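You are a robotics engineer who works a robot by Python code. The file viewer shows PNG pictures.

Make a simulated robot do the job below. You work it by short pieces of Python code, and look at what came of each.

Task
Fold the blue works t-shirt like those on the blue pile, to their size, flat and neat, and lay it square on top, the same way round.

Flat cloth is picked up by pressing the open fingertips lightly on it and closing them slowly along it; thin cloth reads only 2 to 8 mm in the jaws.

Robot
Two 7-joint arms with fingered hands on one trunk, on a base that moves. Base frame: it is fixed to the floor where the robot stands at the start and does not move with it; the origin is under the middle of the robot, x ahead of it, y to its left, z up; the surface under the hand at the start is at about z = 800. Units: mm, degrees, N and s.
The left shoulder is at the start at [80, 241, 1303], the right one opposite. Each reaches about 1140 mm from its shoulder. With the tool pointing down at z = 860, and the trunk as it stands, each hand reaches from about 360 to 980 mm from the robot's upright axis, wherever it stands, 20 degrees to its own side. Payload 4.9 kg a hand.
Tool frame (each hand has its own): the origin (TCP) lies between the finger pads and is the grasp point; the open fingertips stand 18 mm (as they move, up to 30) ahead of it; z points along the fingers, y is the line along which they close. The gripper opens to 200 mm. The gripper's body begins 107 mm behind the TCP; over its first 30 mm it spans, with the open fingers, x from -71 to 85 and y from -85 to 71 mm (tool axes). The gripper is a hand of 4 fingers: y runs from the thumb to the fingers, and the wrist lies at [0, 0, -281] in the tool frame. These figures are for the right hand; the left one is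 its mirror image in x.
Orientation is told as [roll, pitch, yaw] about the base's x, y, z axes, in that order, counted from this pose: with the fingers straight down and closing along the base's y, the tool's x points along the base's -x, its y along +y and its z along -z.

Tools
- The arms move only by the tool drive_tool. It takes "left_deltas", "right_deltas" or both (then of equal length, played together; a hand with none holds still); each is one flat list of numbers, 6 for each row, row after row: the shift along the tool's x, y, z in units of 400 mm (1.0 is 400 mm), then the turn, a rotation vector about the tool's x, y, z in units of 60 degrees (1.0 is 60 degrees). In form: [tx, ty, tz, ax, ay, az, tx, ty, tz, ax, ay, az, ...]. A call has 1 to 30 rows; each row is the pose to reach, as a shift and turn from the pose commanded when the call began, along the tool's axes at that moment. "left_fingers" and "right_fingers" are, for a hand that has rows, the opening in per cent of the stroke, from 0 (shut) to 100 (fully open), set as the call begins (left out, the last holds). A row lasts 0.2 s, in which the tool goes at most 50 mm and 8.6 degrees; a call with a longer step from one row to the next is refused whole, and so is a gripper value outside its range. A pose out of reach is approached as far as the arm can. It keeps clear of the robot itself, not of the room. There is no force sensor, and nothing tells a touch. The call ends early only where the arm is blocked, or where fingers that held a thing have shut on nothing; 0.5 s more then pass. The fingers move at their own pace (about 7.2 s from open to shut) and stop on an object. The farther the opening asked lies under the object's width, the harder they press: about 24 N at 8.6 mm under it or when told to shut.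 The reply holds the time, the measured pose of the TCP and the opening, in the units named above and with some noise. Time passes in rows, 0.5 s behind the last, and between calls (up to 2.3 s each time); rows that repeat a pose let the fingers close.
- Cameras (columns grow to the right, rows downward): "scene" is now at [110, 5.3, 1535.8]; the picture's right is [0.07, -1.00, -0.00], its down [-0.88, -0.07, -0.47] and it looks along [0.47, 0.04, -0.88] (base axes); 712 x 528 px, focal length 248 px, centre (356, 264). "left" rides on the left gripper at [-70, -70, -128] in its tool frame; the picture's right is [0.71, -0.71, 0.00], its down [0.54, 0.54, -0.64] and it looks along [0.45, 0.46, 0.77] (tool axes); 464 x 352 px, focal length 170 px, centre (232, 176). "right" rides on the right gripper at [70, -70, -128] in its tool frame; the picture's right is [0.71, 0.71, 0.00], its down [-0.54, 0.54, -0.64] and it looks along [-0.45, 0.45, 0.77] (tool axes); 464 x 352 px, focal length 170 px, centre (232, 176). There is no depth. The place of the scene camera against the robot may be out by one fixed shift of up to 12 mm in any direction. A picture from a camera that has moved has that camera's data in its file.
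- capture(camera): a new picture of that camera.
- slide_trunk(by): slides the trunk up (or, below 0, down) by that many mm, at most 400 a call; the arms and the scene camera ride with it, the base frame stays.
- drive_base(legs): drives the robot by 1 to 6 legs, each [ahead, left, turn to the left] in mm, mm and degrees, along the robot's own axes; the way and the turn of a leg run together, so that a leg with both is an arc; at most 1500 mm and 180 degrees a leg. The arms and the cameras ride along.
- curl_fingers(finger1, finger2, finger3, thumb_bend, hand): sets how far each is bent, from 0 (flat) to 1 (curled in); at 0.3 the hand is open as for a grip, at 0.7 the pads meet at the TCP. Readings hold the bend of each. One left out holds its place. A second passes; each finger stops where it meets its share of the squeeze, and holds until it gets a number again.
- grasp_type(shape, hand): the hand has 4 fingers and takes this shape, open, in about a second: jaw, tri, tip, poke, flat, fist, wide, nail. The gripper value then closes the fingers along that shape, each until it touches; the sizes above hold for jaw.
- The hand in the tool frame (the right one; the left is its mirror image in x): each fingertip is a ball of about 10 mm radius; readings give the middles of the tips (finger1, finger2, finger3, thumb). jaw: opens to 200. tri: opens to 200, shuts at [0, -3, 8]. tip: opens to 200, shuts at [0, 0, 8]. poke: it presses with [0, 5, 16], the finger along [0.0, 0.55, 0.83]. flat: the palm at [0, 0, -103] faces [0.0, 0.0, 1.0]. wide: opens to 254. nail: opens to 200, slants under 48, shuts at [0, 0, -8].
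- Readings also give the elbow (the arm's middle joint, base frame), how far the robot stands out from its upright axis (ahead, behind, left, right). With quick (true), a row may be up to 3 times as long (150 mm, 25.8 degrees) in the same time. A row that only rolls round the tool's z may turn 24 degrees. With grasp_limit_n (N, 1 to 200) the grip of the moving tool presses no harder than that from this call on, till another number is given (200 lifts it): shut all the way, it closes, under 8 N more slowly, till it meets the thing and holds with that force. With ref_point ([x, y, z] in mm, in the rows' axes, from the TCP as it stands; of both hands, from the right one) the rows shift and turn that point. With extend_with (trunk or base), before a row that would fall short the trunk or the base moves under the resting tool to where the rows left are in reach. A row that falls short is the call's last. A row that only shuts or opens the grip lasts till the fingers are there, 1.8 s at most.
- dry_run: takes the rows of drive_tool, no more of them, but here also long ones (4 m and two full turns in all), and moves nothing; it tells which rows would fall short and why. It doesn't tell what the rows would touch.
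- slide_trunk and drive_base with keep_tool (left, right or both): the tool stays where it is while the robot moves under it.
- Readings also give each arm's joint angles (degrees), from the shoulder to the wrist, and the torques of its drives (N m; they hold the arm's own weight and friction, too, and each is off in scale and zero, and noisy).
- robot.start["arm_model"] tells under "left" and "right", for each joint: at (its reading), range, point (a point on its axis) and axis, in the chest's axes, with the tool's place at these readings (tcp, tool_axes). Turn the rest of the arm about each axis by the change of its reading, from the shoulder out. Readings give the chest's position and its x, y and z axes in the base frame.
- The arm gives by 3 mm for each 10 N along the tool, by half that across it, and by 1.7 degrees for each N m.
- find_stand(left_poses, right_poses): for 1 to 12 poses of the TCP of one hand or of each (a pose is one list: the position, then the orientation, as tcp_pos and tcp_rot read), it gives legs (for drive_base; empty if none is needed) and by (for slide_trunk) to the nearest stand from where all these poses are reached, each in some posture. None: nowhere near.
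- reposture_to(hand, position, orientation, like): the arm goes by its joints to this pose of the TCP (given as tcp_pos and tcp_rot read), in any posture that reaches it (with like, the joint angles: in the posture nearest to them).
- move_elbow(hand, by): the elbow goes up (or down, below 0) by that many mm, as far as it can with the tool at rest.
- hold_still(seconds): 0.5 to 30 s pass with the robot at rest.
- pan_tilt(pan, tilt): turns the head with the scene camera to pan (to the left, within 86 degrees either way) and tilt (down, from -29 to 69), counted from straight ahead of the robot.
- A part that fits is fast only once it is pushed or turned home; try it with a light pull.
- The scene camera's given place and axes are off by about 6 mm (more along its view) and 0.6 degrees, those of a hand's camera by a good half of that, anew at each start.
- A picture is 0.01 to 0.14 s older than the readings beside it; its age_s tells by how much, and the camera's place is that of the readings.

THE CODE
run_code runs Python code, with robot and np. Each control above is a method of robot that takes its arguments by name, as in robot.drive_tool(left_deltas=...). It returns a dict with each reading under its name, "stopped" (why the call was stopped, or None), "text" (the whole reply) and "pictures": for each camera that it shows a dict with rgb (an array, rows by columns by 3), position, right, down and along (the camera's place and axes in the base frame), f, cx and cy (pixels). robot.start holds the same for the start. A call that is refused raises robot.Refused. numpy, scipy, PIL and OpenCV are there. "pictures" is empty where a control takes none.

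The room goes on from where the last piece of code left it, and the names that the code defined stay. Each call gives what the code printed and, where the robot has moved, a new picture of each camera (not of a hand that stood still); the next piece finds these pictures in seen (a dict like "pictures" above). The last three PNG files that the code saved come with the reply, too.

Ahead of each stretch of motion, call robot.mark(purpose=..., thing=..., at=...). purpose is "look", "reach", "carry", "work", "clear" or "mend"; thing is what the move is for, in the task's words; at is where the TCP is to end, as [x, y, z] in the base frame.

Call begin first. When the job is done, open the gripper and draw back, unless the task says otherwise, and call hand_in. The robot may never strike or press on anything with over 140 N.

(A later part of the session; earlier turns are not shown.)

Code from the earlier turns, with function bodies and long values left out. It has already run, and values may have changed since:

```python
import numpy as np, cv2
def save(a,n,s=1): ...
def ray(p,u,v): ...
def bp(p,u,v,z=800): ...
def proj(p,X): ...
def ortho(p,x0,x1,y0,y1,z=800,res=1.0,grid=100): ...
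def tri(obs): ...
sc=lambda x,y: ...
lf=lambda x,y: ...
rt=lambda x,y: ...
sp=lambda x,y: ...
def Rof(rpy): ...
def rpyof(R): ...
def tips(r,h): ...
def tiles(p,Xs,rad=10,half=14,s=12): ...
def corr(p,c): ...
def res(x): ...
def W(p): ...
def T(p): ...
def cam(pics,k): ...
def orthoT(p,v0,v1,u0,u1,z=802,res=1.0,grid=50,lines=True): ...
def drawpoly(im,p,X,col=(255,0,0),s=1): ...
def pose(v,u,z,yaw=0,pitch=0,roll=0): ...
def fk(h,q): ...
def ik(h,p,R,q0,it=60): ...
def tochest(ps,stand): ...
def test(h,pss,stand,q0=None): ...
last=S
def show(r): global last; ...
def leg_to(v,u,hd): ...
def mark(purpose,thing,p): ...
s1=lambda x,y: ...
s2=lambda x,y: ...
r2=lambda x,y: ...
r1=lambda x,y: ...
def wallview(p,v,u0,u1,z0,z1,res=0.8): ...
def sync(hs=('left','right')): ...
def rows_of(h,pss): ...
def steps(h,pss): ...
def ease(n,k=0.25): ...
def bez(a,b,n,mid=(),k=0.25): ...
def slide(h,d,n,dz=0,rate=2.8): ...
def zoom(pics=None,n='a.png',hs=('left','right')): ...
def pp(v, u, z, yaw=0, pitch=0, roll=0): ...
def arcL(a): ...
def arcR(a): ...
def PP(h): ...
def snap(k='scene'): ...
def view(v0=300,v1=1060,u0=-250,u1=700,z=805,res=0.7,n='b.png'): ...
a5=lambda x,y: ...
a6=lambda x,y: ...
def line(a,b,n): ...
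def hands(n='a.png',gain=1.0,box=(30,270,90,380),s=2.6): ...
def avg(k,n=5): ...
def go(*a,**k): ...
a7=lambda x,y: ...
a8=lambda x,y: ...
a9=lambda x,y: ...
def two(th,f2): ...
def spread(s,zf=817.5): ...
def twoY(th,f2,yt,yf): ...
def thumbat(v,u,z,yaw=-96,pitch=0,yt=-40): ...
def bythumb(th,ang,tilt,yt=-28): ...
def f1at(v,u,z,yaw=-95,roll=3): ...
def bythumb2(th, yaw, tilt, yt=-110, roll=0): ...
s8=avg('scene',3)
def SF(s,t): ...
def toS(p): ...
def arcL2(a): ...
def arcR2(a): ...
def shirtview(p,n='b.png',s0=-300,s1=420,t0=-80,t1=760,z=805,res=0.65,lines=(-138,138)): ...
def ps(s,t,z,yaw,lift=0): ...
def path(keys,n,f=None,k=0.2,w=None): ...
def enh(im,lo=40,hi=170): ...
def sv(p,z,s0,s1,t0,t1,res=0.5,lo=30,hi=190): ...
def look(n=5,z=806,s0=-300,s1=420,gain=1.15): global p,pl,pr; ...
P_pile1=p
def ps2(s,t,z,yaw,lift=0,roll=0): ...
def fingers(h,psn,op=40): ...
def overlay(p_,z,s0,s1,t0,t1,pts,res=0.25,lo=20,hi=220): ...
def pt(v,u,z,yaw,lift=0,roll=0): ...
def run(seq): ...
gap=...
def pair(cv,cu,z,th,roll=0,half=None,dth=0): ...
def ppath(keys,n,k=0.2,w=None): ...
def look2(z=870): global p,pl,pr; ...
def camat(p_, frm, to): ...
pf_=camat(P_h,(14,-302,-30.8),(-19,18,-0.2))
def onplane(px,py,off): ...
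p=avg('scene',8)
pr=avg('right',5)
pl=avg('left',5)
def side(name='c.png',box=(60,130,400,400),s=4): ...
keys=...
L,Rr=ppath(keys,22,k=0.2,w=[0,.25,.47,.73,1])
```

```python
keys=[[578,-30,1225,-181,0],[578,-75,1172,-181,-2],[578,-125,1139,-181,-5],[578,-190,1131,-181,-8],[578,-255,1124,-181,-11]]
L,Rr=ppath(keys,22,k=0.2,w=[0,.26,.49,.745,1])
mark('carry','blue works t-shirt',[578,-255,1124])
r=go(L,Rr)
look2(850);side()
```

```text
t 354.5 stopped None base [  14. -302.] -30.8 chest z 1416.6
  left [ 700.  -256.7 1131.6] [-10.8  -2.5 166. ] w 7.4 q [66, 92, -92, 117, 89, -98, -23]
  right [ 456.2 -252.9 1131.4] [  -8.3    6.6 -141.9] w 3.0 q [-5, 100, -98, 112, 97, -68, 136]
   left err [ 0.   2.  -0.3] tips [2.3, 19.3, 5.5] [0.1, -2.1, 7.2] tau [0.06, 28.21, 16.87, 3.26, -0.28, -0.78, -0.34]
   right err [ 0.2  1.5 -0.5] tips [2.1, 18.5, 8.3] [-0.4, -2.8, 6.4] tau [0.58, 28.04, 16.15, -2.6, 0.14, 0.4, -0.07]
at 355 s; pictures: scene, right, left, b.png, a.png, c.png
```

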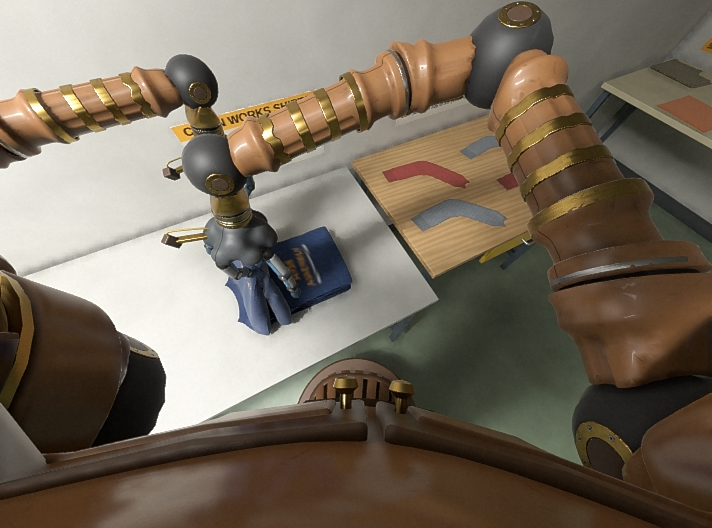

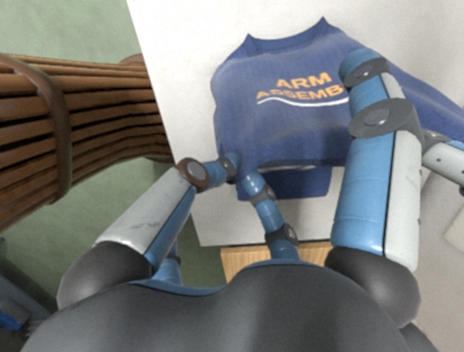

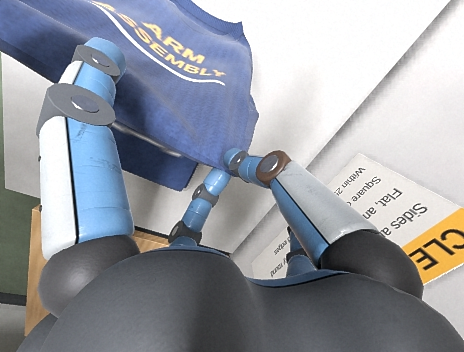

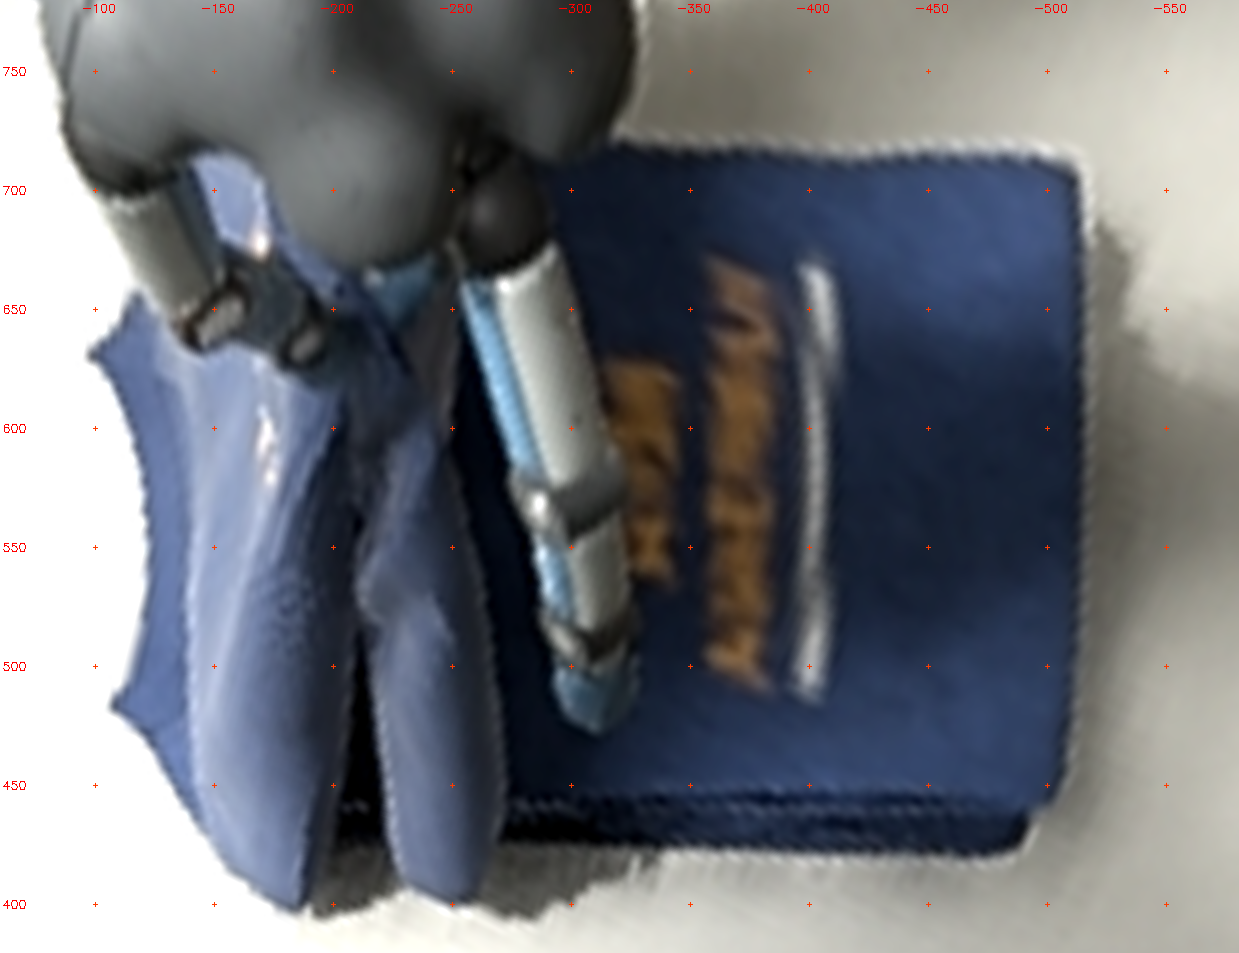

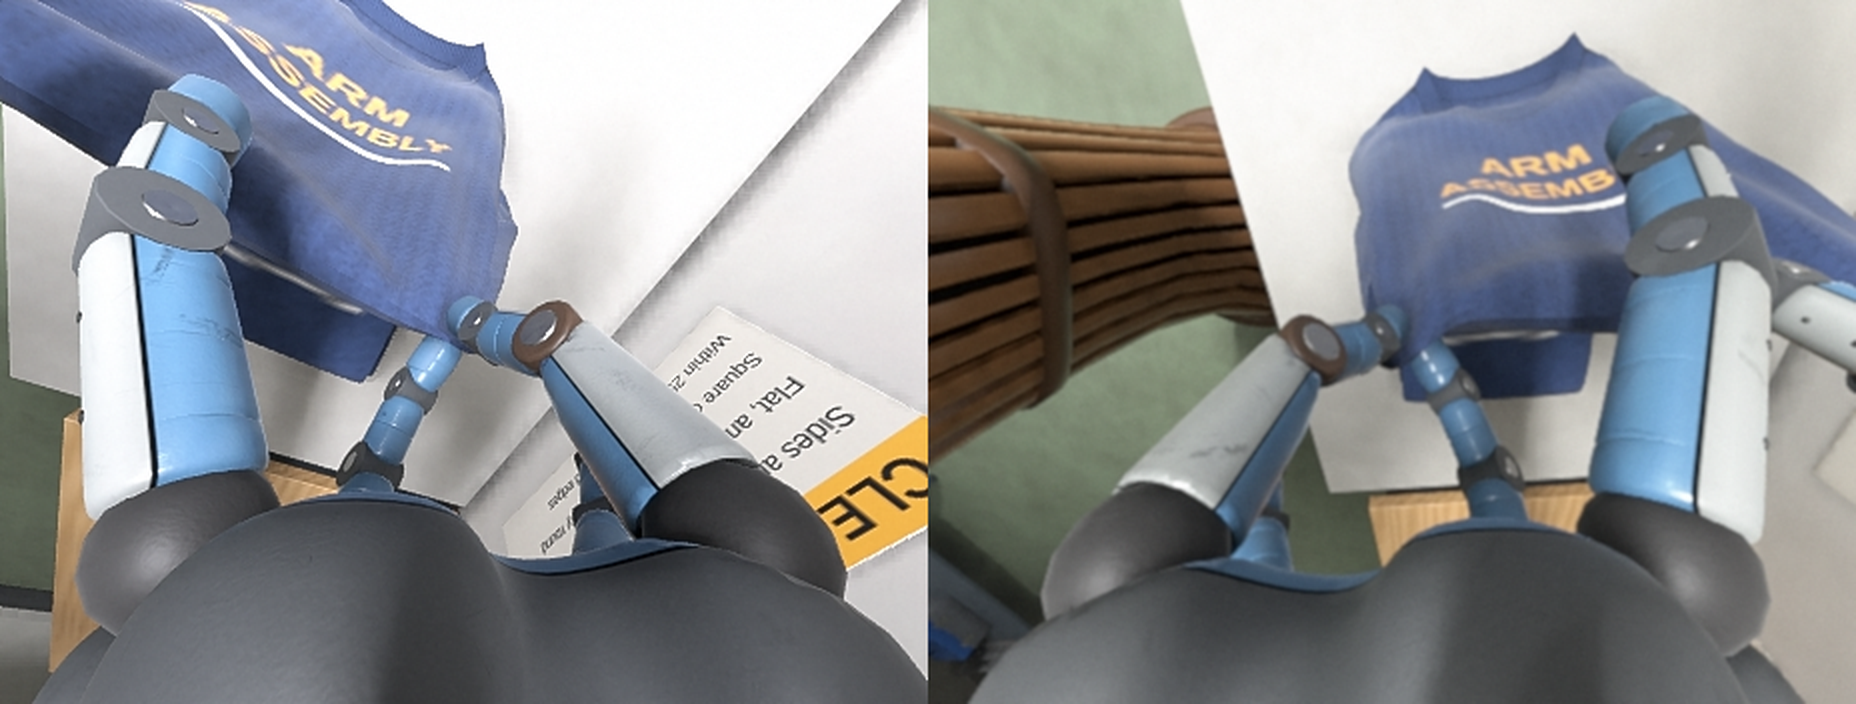

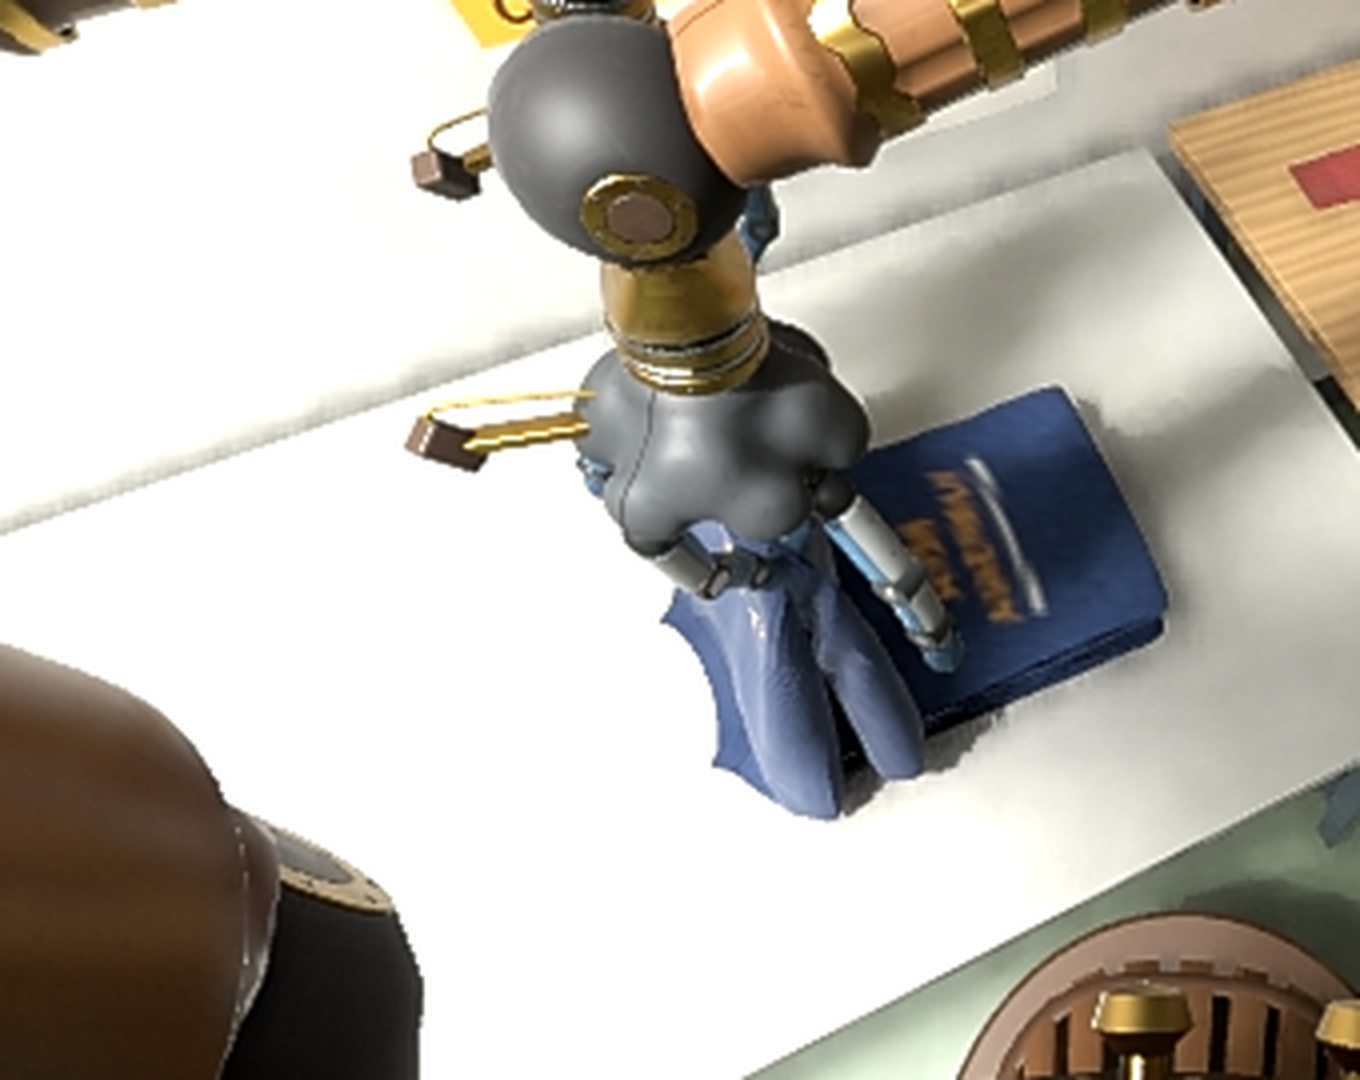

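```python
a=orthoT(pr,330,830,-400,0,z=810,res=0.6);b=orthoT(pl,330,830,-400,0,z=810,res=0.6);q=dict(p);q['rgb']=enh(p['rgb'],5,200);c=orthoT(q,330,830,-400,0,z=810,res=0.6)
save(np.hstack([a,b,c]),'a.png')
save(pr['rgb'][0:200,170:430],'b.png',5);save(pl['rgb'][0:220,0:300],'c.png',5)
print(T(pr['position']),T(pl['position']),T(p['position']))
```

```text
[ 464.017083   -177.39283681 1274.31182092] [ 649.89876314 -198.9812875  1272.85211308] [ 114.8937775  -354.02977976 1652.25468709]
at 355 s; pictures: b.png, c.png
```

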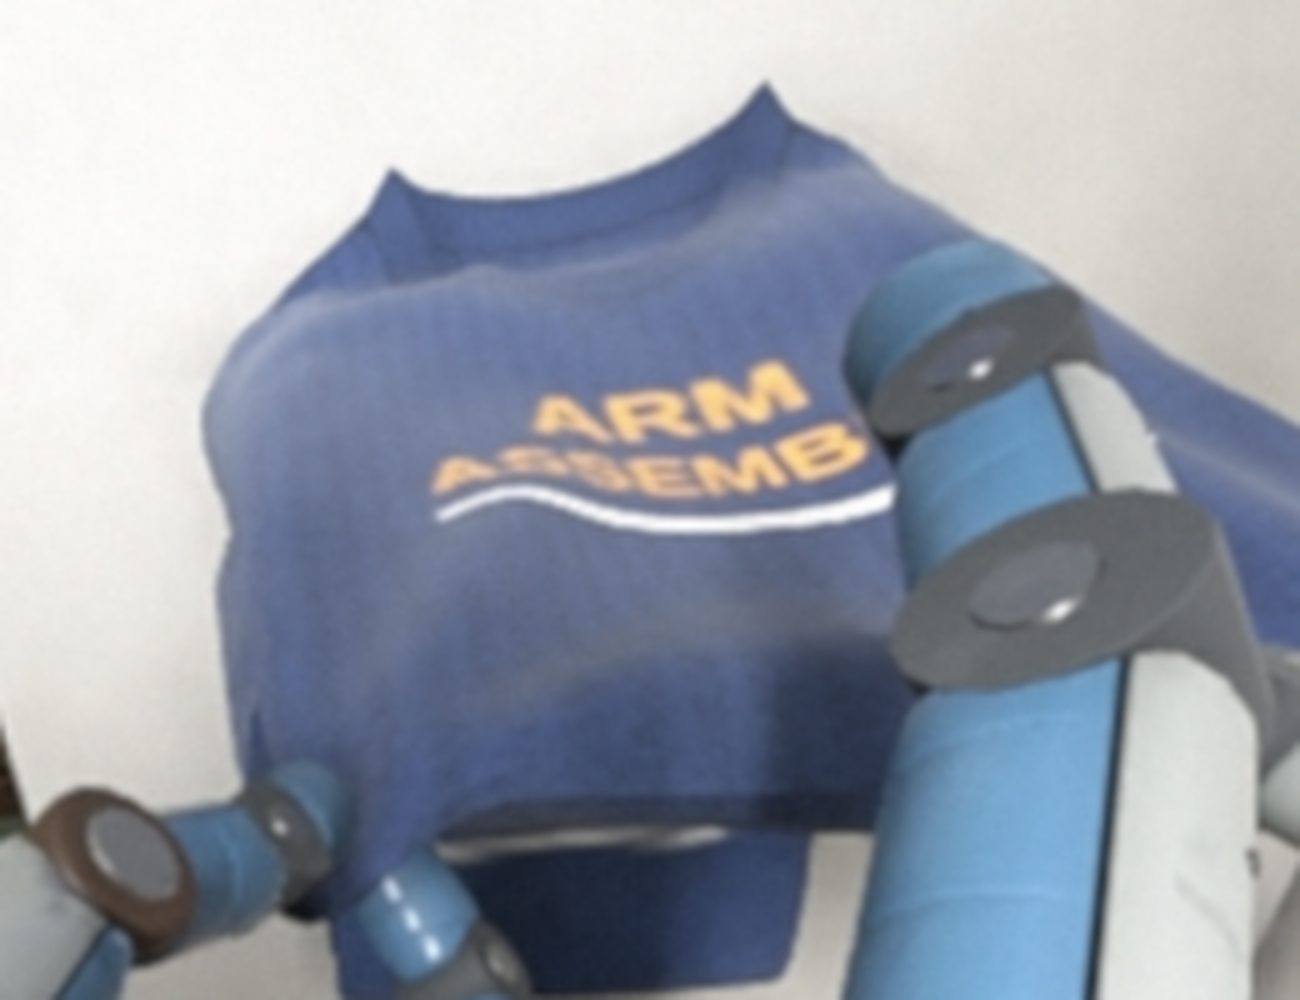

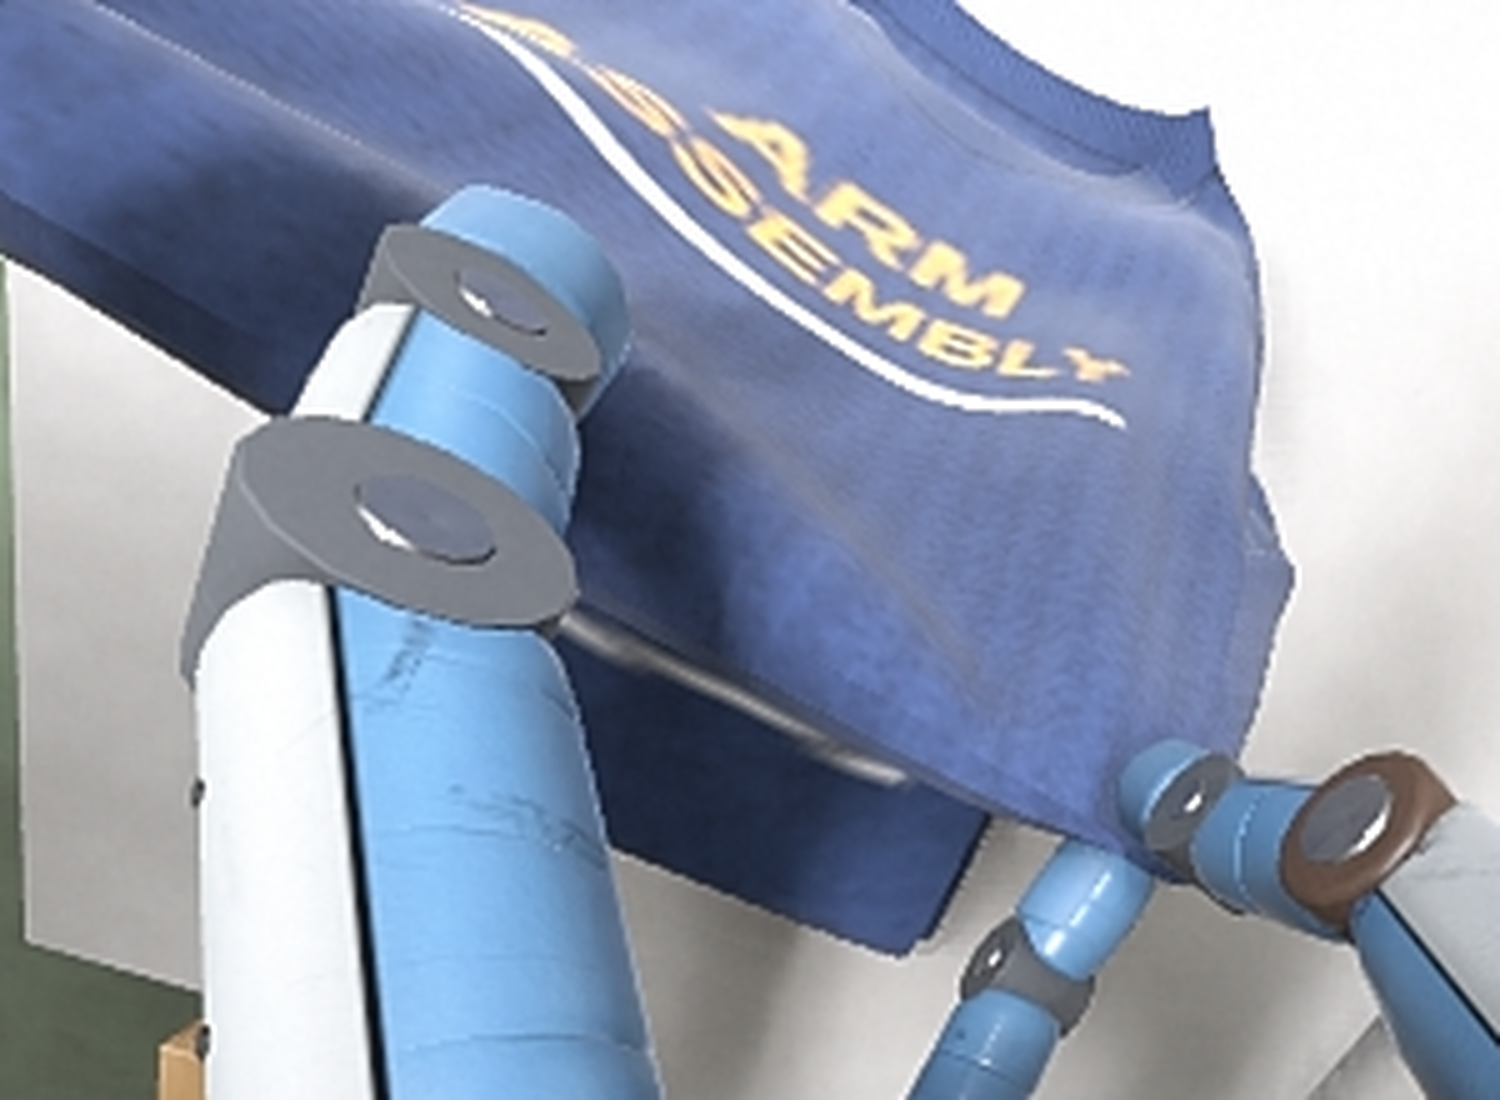

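```python
save(np.hstack([a,b,c]),'d.png')
```

```text
at 355 s; pictures: none, as the robot has not moved
```

```python
save(np.hstack([a,b]),'a.png',1);save(c,'b.png',1)
```

```text
at 355 s; pictures: a.png, b.png
```

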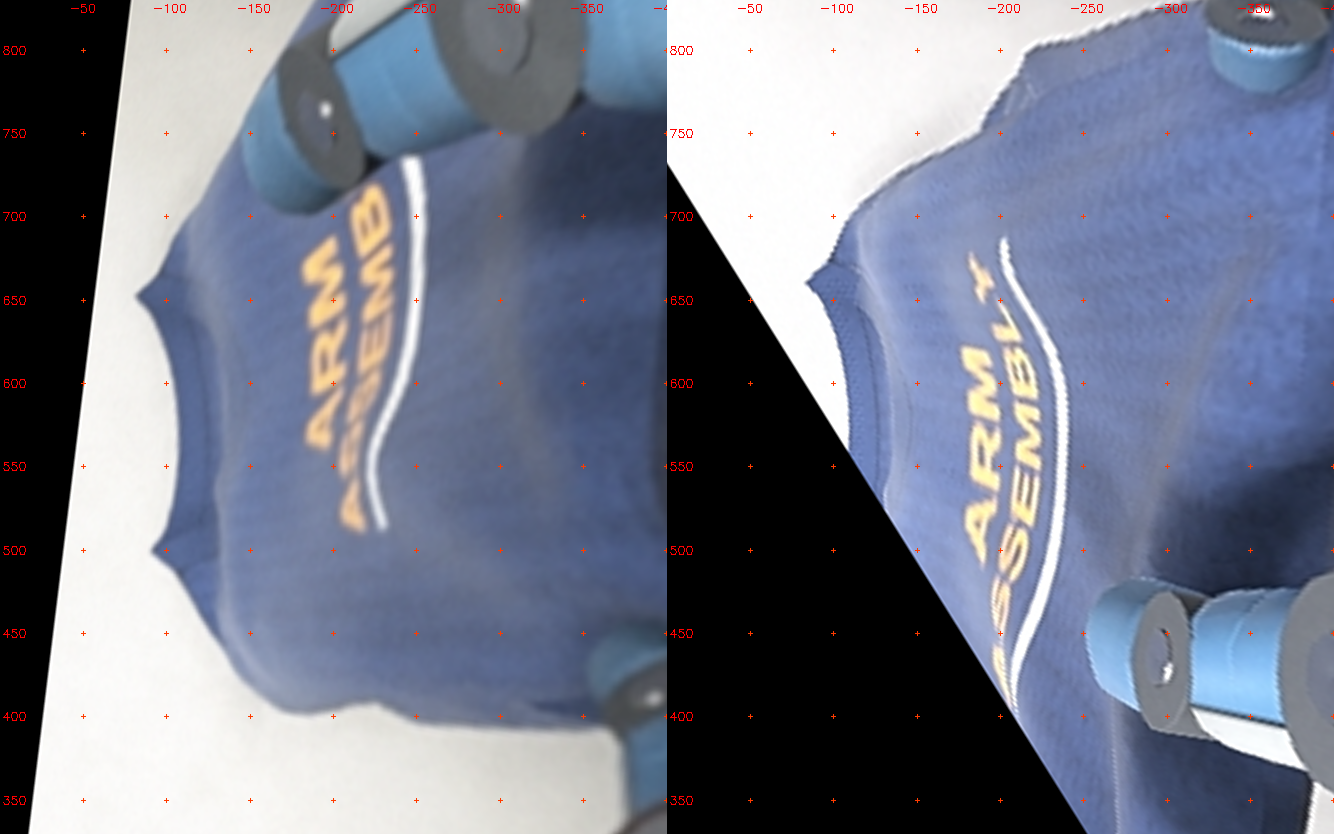

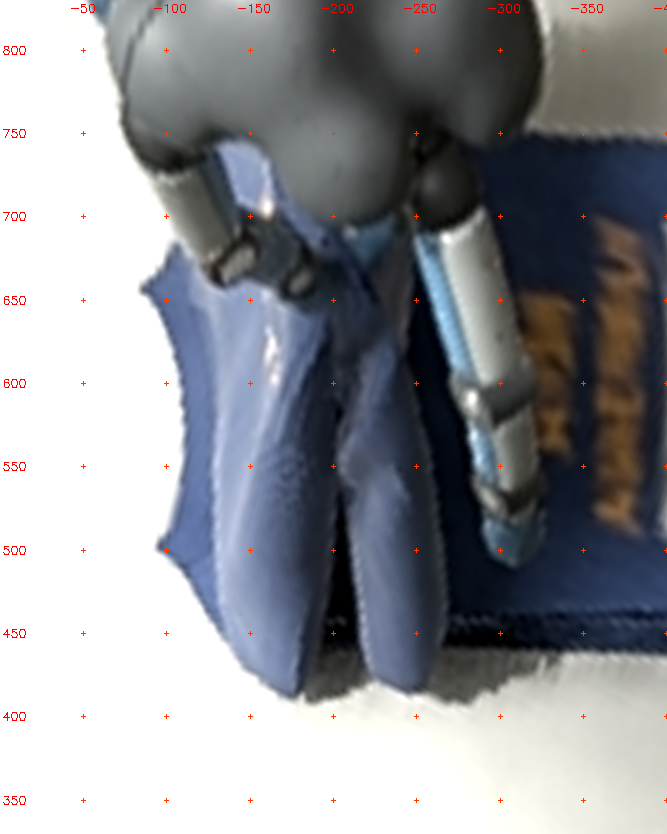

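```python
import os
print([ (f,os.path.getsize(f)) for f in os.listdir('.')][:60])
for k,v in list(globals().items()):
    if k.startswith('_'):continue
    if isinstance(v,dict) and 'rgb' in v: print('pic',k,T(v['position']).round(0),v['rgb'].shape)
```

```text
[('now.json', 79), ('.link', 61440), ('.new', 54), ('a.png', 737838), ('.mark', 0), ('c.png', 1032118), ('.shown', 20480), ('d.png', 1076549), ('printed.txt', 0), ('pics', 69632), ('b.png', 327647)]
pic p [ 115. -354. 1652.] (528, 712, 3)
pic pl [ 650. -199. 1273.] (352, 464, 3)
pic p8 [624. 324. 980.] (352, 464, 3)
pic s8 [ -62.  175. 1654.] (528, 712, 3)
pic p9 [ 587.  367. 1004.] (352, 464, 3)
pic p10 [553. 356. 985.] (352, 464, 3)
pic p11 [553. 356. 953.] (352, 464, 3)
pic p12 [554. 362. 982.] (352, 464, 3)
pic p13 [620. 345. 955.] (352, 464, 3)
pic p14 [568. 350. 986.] (352, 464, 3)
pic p15 [556. 350. 947.] (352, 464, 3)
pic p16 [563. 348. 949.] (352, 464, 3)
pic p17 [734. 337. 998.] (352, 464, 3)
pic p18 [ 685.  352. 1086.] (352, 464, 3)
pic p19 [ 701.  353. 1106.] (352, 464, 3)
pic p20 [ 713.  355. 1122.] (352, 464, 3)
pic p21 [751. 372. 961.] (352, 464, 3)
pic q1 [ 469.  -86. 1005.] (352, 464, 3)
pic q2 [ 411. -182. 1049.] (352, 464, 3)
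pic q3 [ 514. -120.  996.] (352, 464, 3)
pic p22 [338. 357. 959.] (352, 464, 3)
pic q4 [432. -95. 952.] (352, 464, 3)
pic q5 [568. -62. 989.] (352, 464, 3)
pic q6 [566. -68. 949.] (352, 464, 3)
pic q7 [ 452. -128. 1001.] (352, 464, 3)
pic q8 [ 314. -119.  989.] (352, 464, 3)
pic pr [ 464. -177. 1274.] (352, 464, 3)
pic P_pile1 [ 140.  220. 1650.] (528, 712, 3)
pic q [ 115. -354. 1652.] (528, 712, 3)
pic PL_a [ 379.  381. 1062.] (352, 464, 3)
pic PL_b [ 415.  427. 1051.] (352, 464, 3)
pic PL_c [ 294.    3. 1041.] (352, 464, 3)
pic PL_d [289. -88. 994.] (352, 464, 3)
pic PL_e [322. -92. 951.] (352, 464, 3)
pic pl0 [ 307.  218. 1067.] (352, 464, 3)
pic pr0 [ 584.  205. 1071.] (352, 464, 3)
pic P_h [ 115. -352. 1651.] (528, 712, 3)
pic pf_ [  93.   26. 1651.] (528, 712, 3)
at 355 s; pictures: none, as the robot has not moved
```

```python
def E(p_):
    q=dict(p_);q['rgb']=enh(p_['rgb'],5,200);return q
save(orthoT(E(P_pile1),260,1030,-600,730,z=805,res=1.0),'a.png')
save(orthoT(E(pf_),260,1030,-600,730,z=805,res=1.0),'b.png')
save(orthoT(E(s8),260,1030,-600,730,z=805,res=1.0),'c.png')
```

```text
at 355 s; pictures: a.png, b.png, c.png
```

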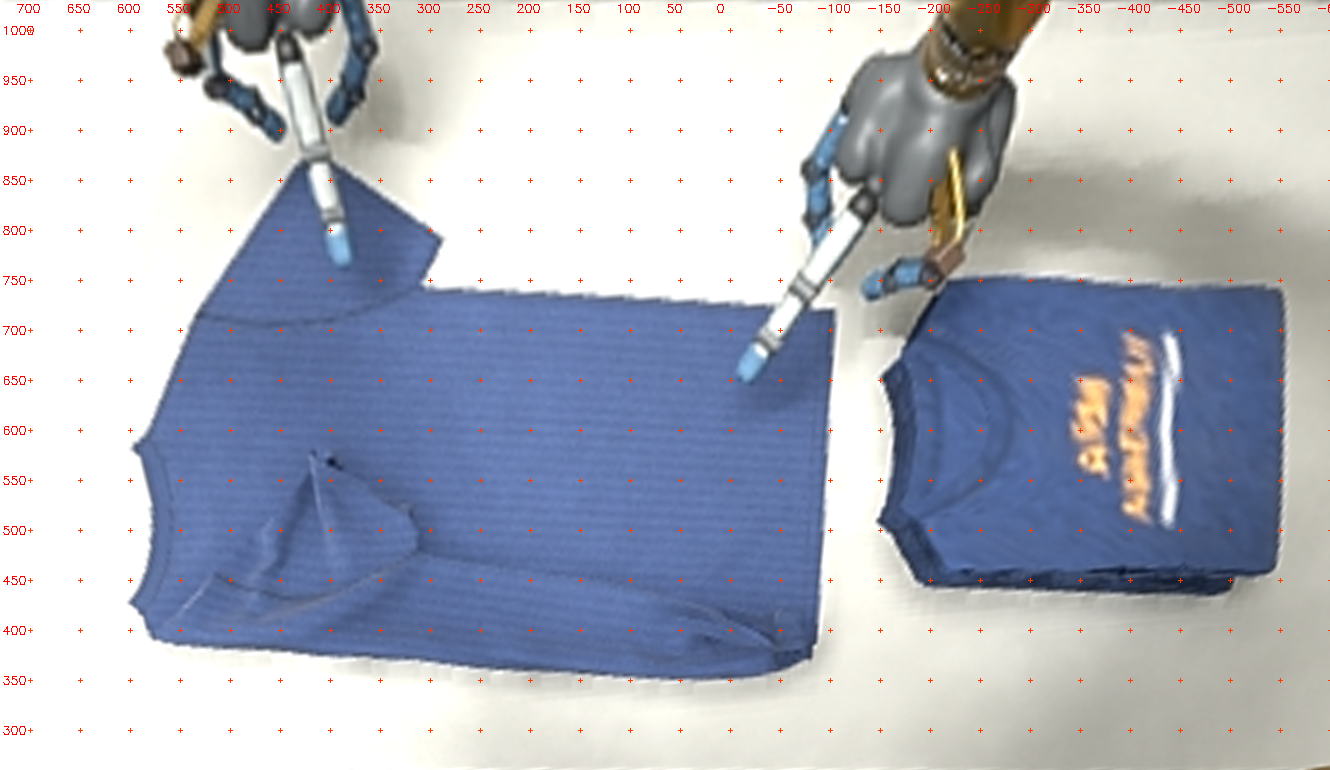

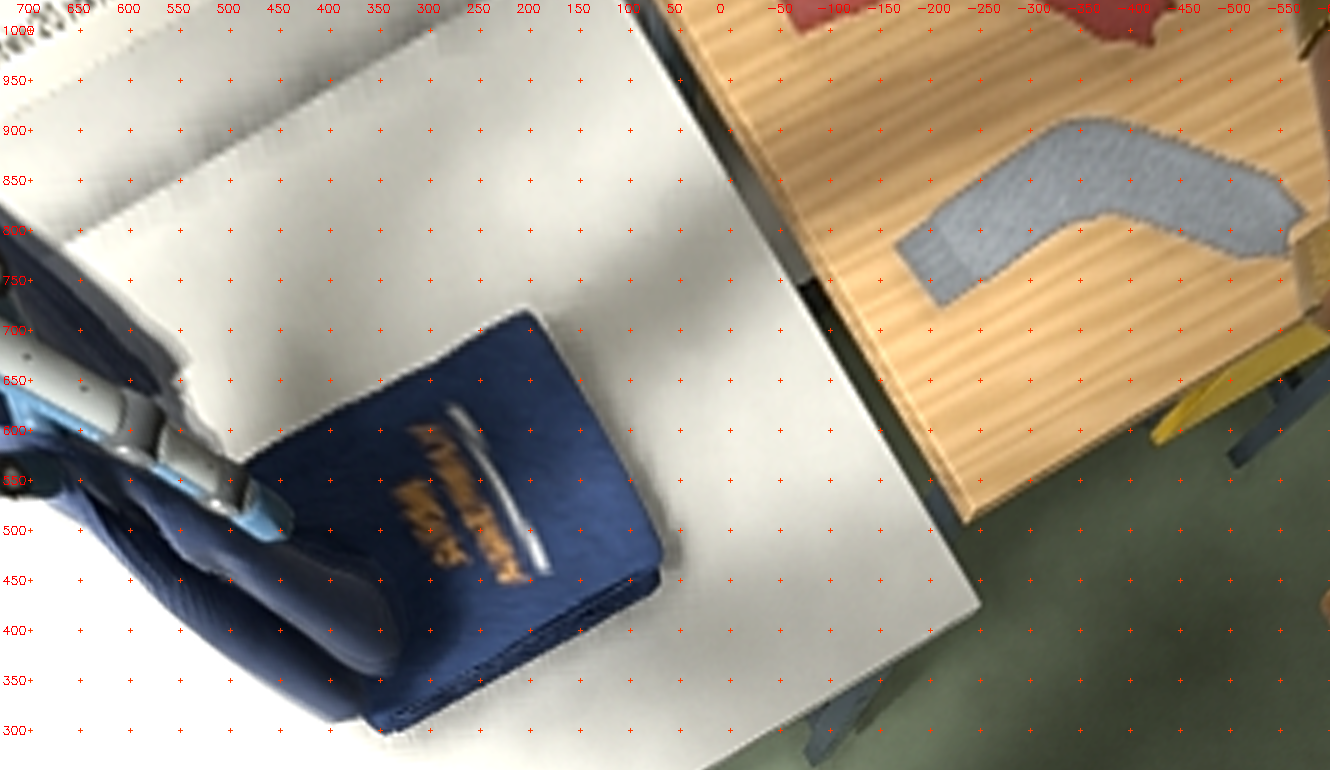

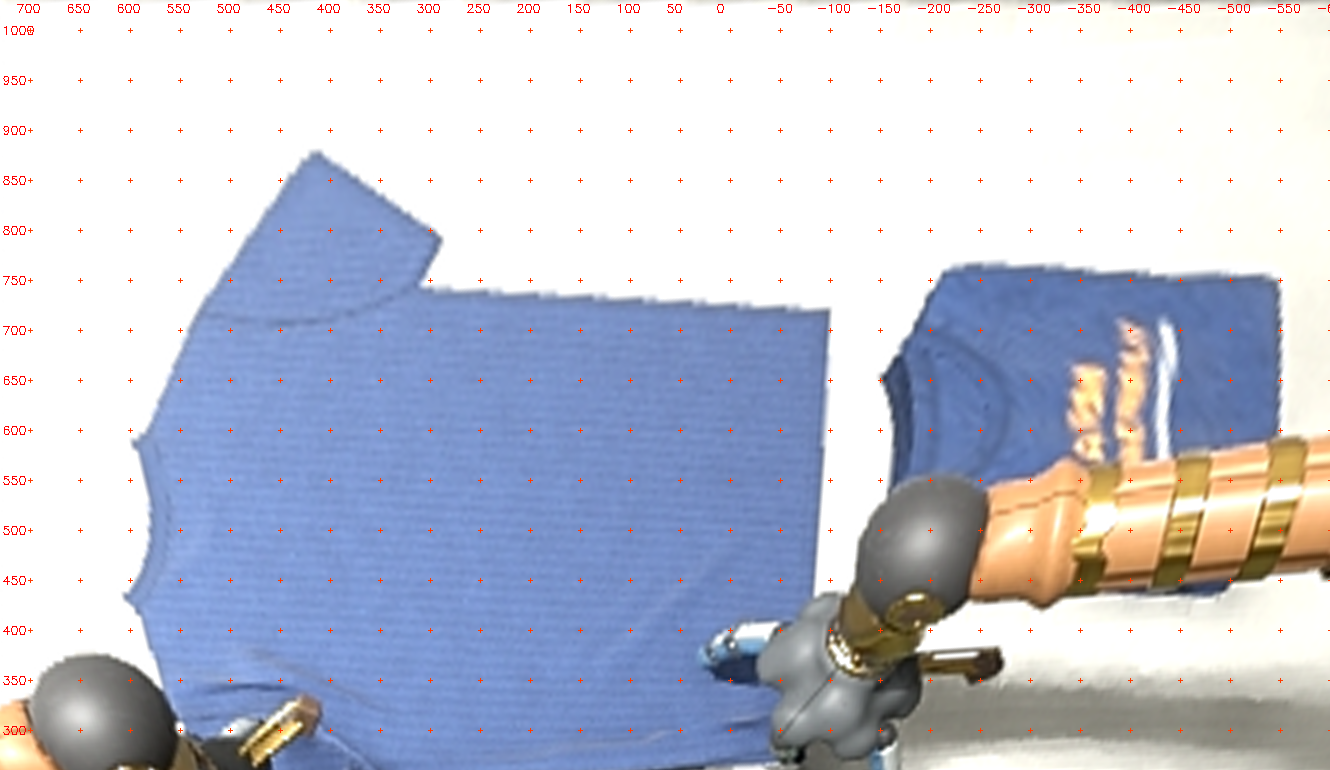

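```python
ql=last['left_joint angles'];qr=last['right_joint angles']
for st in [(14,330,-30.8,113),(30,330,-25,60)]:
    print(st)
    keys=[[578,-100,1235,-181,0],[578,120,1060,-181,4],[578,310,838,-181,8],[578,0,825,-181,0],[578,310,1100,-181,0],[578,610,830,-181,0]]
    P_=[pair(*k) for k in keys]
    # walk the IK over with the base
    q1,q2=ql,qr
    for f in np.linspace(0,1,6):
        s_=(14+(st[0]-14)*f,-302+(st[1]+302)*f,-30.8+(st[2]+30.8)*f,st[3])
        q1,_,_=ik('left',*tochest(P_[0][0],s_),q1);q2,_,_=ik('right',*tochest(P_[0][1],s_),q2)
    test('left',[x[0] for x in P_],st,q1);test('right',[x[1] for x in P_],st,q2)
print(robot.start['arm_model']['left'])
```

```text
(14, 330, -30.8, 113)
l [ 700. -102. 1243.] [ 10.  99. -90.  61.  97. -95. -22.] 0.0 0.0 elbow [516. 276.  69.]
l [ 700.  118. 1068.] [ 43.  88. -97. 100.  87. -80. -15.] 0.0 0.0 elbow [431. 513. -21.]
l [700. 309. 846.] [  66.   74. -116.  104.   69.  -63.  -29.] 0.0 0.0 elbow [ 280.  615. -139.]
l [700.  -2. 833.] [  20.   69. -102.   67.   75.  -72.  -22.] 0.0 0.0 elbow [ 479.  345. -164.]
l [ 700.  308. 1108.] [ 65.  90. -94. 116.  88. -87. -23.] 0.2 0.0 elbow [303. 627.  -3.]
l [700. 608. 838.] [  95.   77. -119.  105.   68.  -67.  -55.] 0.2 0.0 elbow [  74.  673. -123.]
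r [ 456.  -98. 1243.] [ 45. 105. -87. 114. 105. -87.  90.] 0.2 0.0 elbow [ 410. -513.  121.]
r [ 456.  123. 1068.] [  17.   98. -105.  120.   88.  -77.  123.] 0.0 0.0 elbow [ 511. -330.   52.]
r [456. 313. 846.] [ -14.   79. -118.   96.   74.  -72.  137.] 0.0 0.0 elbow [ 488. -101. -103.]
r [456.   2. 833.] [  23.   86. -128.  106.   74.  -55.  110.] 0.2 0.0 elbow [ 496. -385.  -54.]
r [ 456.  312. 1108.] [  -4.   99. -101.  112.   95.  -76.  135.] 0.1 0.0 elbow [ 513. -172.   67.]
r [456. 612. 838.] [ -48.   75. -109.   61.   86.  -66.  133.] 0.1 0.0 elbow [ 332.  104. -127.]
(30, 330, -25, 60)
l [ 700. -102. 1243.] [ -0. 103. -91.  53. 101. -97. -26.] 0.1 0.0 elbow [509. 197. 101.]
l [ 700.  118. 1068.] [ 35.  93. -95.  99.  93. -80. -16.] 0.0 0.0 elbow [465. 461.  23.]
l [700. 309. 846.] [  58.   79. -113.  108.   74.  -64.  -26.] 0.0 0.0 elbow [336. 592. -98.]
l [700.  -2. 833.] [  13.   75. -102.   68.   80.  -73.  -21.] 0.0 0.0 elbow [ 502.  297. -124.]
l [ 700.  308. 1108.] [ 56.  96. -91. 114.  95. -87. -22.] 0.1 0.0 elbow [355. 589.  44.]
l [700. 608. 838.] [  88.   81. -116.  110.   71.  -70.  -52.] 0.2 0.0 elbow [127. 678. -89.]
r [ 456.  -98. 1243.] [ 54. 105. -78. 118. 109. -93.  92.] 0.0 0.0 elbow [ 357. -567.  122.]
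r [ 456.  123. 1068.] [ 26. 100. -98. 127.  92. -81. 127.] 0.0 0.0 elbow [ 490. -395.   72.]
r [456. 313. 846.] [  -6.   82. -115.  106.   75.  -76.  143.] 0.0 0.0 elbow [ 508. -155.  -74.]
r [456.   2. 833.] [  33.   91. -126.  116.   73.  -58.  114.] 0.0 0.0 elbow [ 467. -457.  -17.]
r [ 456.  312. 1108.] [  3. 103. -96. 118.  99. -78. 140.] 0.0 0.0 elbow [ 511. -225.  102.]
r [456. 612. 838.] [ -40.   80. -110.   72.   87.  -68.  141.] 0.0 0.0 elbow [384.  72. -87.]
{'at': [50.42, 77.25, -67.49, 112.58, 85.86, -115.31, 148.69], 'range': [[-107.0, 107.0], [-66.0, 124.0], [-147.0, 147.0], [2.0, 147.0], [-164.0, 164.0], [-115.0, 115.0], [-172.0, 172.0]], 'point': [[73.5, 241.2, 110.8], [74.0, 241.1, 0.5], [157.5, 342.0, -28.8], [384.0, 555.6, -81.4], [481.6, 474.1, -26.7], [612.5, 257.4, 94.5], [613.2, 257.4, 24.5]], 'axis': [[-0.0046, 0.0002, 1.0], [0.7707, -0.6372, 0.0037], [-0.6225, -0.7517, 0.2179], [0.1693, -0.4012, -0.9002], [-0.4665, 0.772, -0.4318], [-0.8537, -0.5207, -0.0086], [-0.0098, -0.0005, 1.0]], 'slides': [False, False, False, False, False, False, False], 'tcp': [615.3, 257.5, -186.2], 'tool_axes': [[-1.0, -0.0012, -0.0098], [-0.0012, 1.0, 0.0005], [0.0098, 0.0005, -1.0]]}
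at 355 s; pictures: none, as the robot has not moved
```

```python
keys=[[578,-255,1124,-181,-11],[578,-215,1178,-181,-7],[578,-160,1222,-181,-3],[578,-100,1232,-181,0]]
L,Rr=ppath(keys,12,k=0.3)
mark('mend','blue works t-shirt',[578,-100,1232])
r=go(L,Rr)
if not r['stopped']:
    r=show(robot.drive_base(legs=[leg_to(14,330,-30.8)],keep_tool='both'));print(r['text'][:300]);sync()
p=avg('scene',4);save(orthoT(E(p),260,1030,-600,730,z=805,res=1.0),'a.png')
```

```text
t 357.9 stopped None base [  14. -302.] -30.8 chest z 1415.1
  left [ 699.9  -99.8 1240. ] [-1.000e-01  2.000e-01  1.654e+02] w 7.4 q [91, 93, -77, 120, 99, -99, -44]
  right [ 456.1  -95.5 1239.5] [ 2.000e-01  1.000e-01 -1.412e+02] w 3.0 q [-31, 108, -96, 88, 108, -85, 138]
   left err [-0.1  2.3  0. ] tips [2.3, 19.3, 5.5] [0.1, -2.1, 7.2] tau [-1.28, 27.77, 16.88, 2.13, -0.17, -0.25, -0.34]
   right err [ 0.1  2.4 -0.5] tips [3.4, 17.7, 7.6] [-0.4, -2.8, 6.4] tau [-0.14, 30.98, 16.99, -5.8, -0.04, 0.28, -0.01]
t 370.8 stopped None base [ -4. 310.] -30.1 chest z 1415.6
  left [ 690.9 -115.4 1240. ] [ -0.2   0.2 165.8] w 7.4 q [11, 98, -88, 64, 96, -95, -21]
  right [ 446.9 -113.3 1239.2] [ 1.000e-01  1.000e-01 -1.412e+02] w 3.0 q [45, 106, -86, 115, 105, -86, 91]
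clock: 370.8
left_tcp_pos: [595.8, -368.4, 1240.0]
left_tcp_rot: [-0.2, 0.2, 143.5]
left_grip_width: 7.4
left_shape: tip
left_bend: [0.26, 0.67, 0.26, 0.7]
left_fingertips: [[-114.7, 0.2, 6.4], [2.3, 19.3, 5.5], [115.3, 0.7, 6.5], [0.1, -2.1, 7.2]]
left_joint angles: [11.1, 98.2, -87.9, 63.7, 96.0,
at 371 s; pictures: scene, right, left, a.png
```

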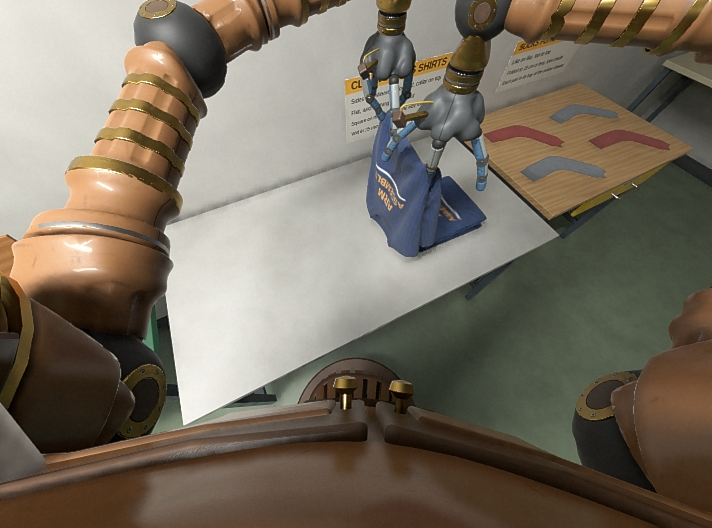

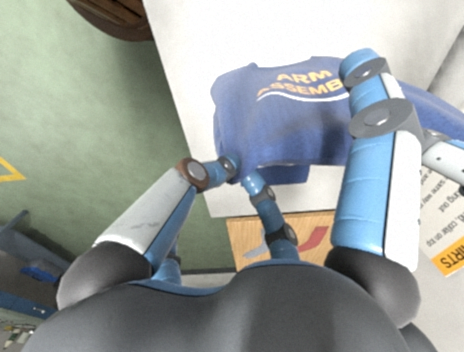

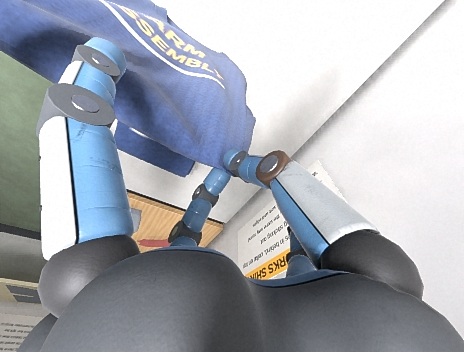

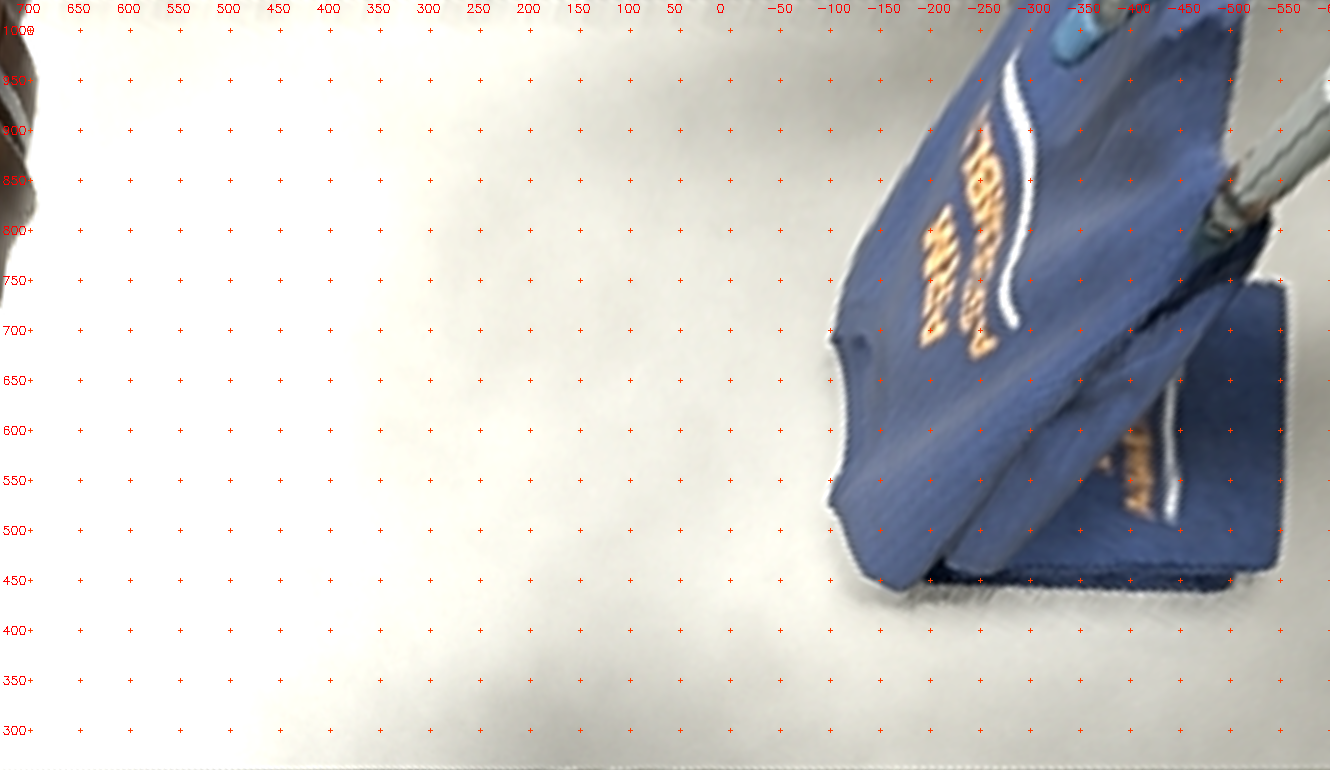

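```python
keys=[[569,-117,1232,-181,0],[572,-75,1178,-180.7,2],[575,0,1142,-180.4,5],[578,100,1085,-180,8]]
L,Rr=ppath(keys,16,k=0.2,w=[0,.27,.58,1])
mark('mend','blue works t-shirt',[578,310,838])
r=go(L,Rr)
p=avg('scene',4);save(E(p)['rgb'][100:400,200:520],'a.png',4)
```

```text
t 375.7 stopped None base [ -4. 310.] -30.1 chest z 1414.7
  left [ 700.7  103.1 1092.5] [  7.6   1.7 166.6] w 7.3 q [45, 87, -92, 102, 87, -80, -16]
  right [ 457.4  103.6 1092.3] [   6.2   -5.1 -141. ] w 3.0 q [15, 99, -102, 118, 90, -82, 123]
   left err [ 0.7  2.  -0.4] tips [2.3, 19.3, 5.5] [0.1, -2.1, 7.2] tau [-0.68, 31.78, 19.14, 4.67, -0.09, -0.02, -0.41]
   right err [ 1.4  2.5 -0.6] tips [3.4, 17.7, 7.6] [-0.4, -2.8, 6.4] tau [-0.2, 26.17, 15.79, -2.22, -0.04, -0.26, 0.01]
at 376 s; pictures: scene, right, left, a.png
```

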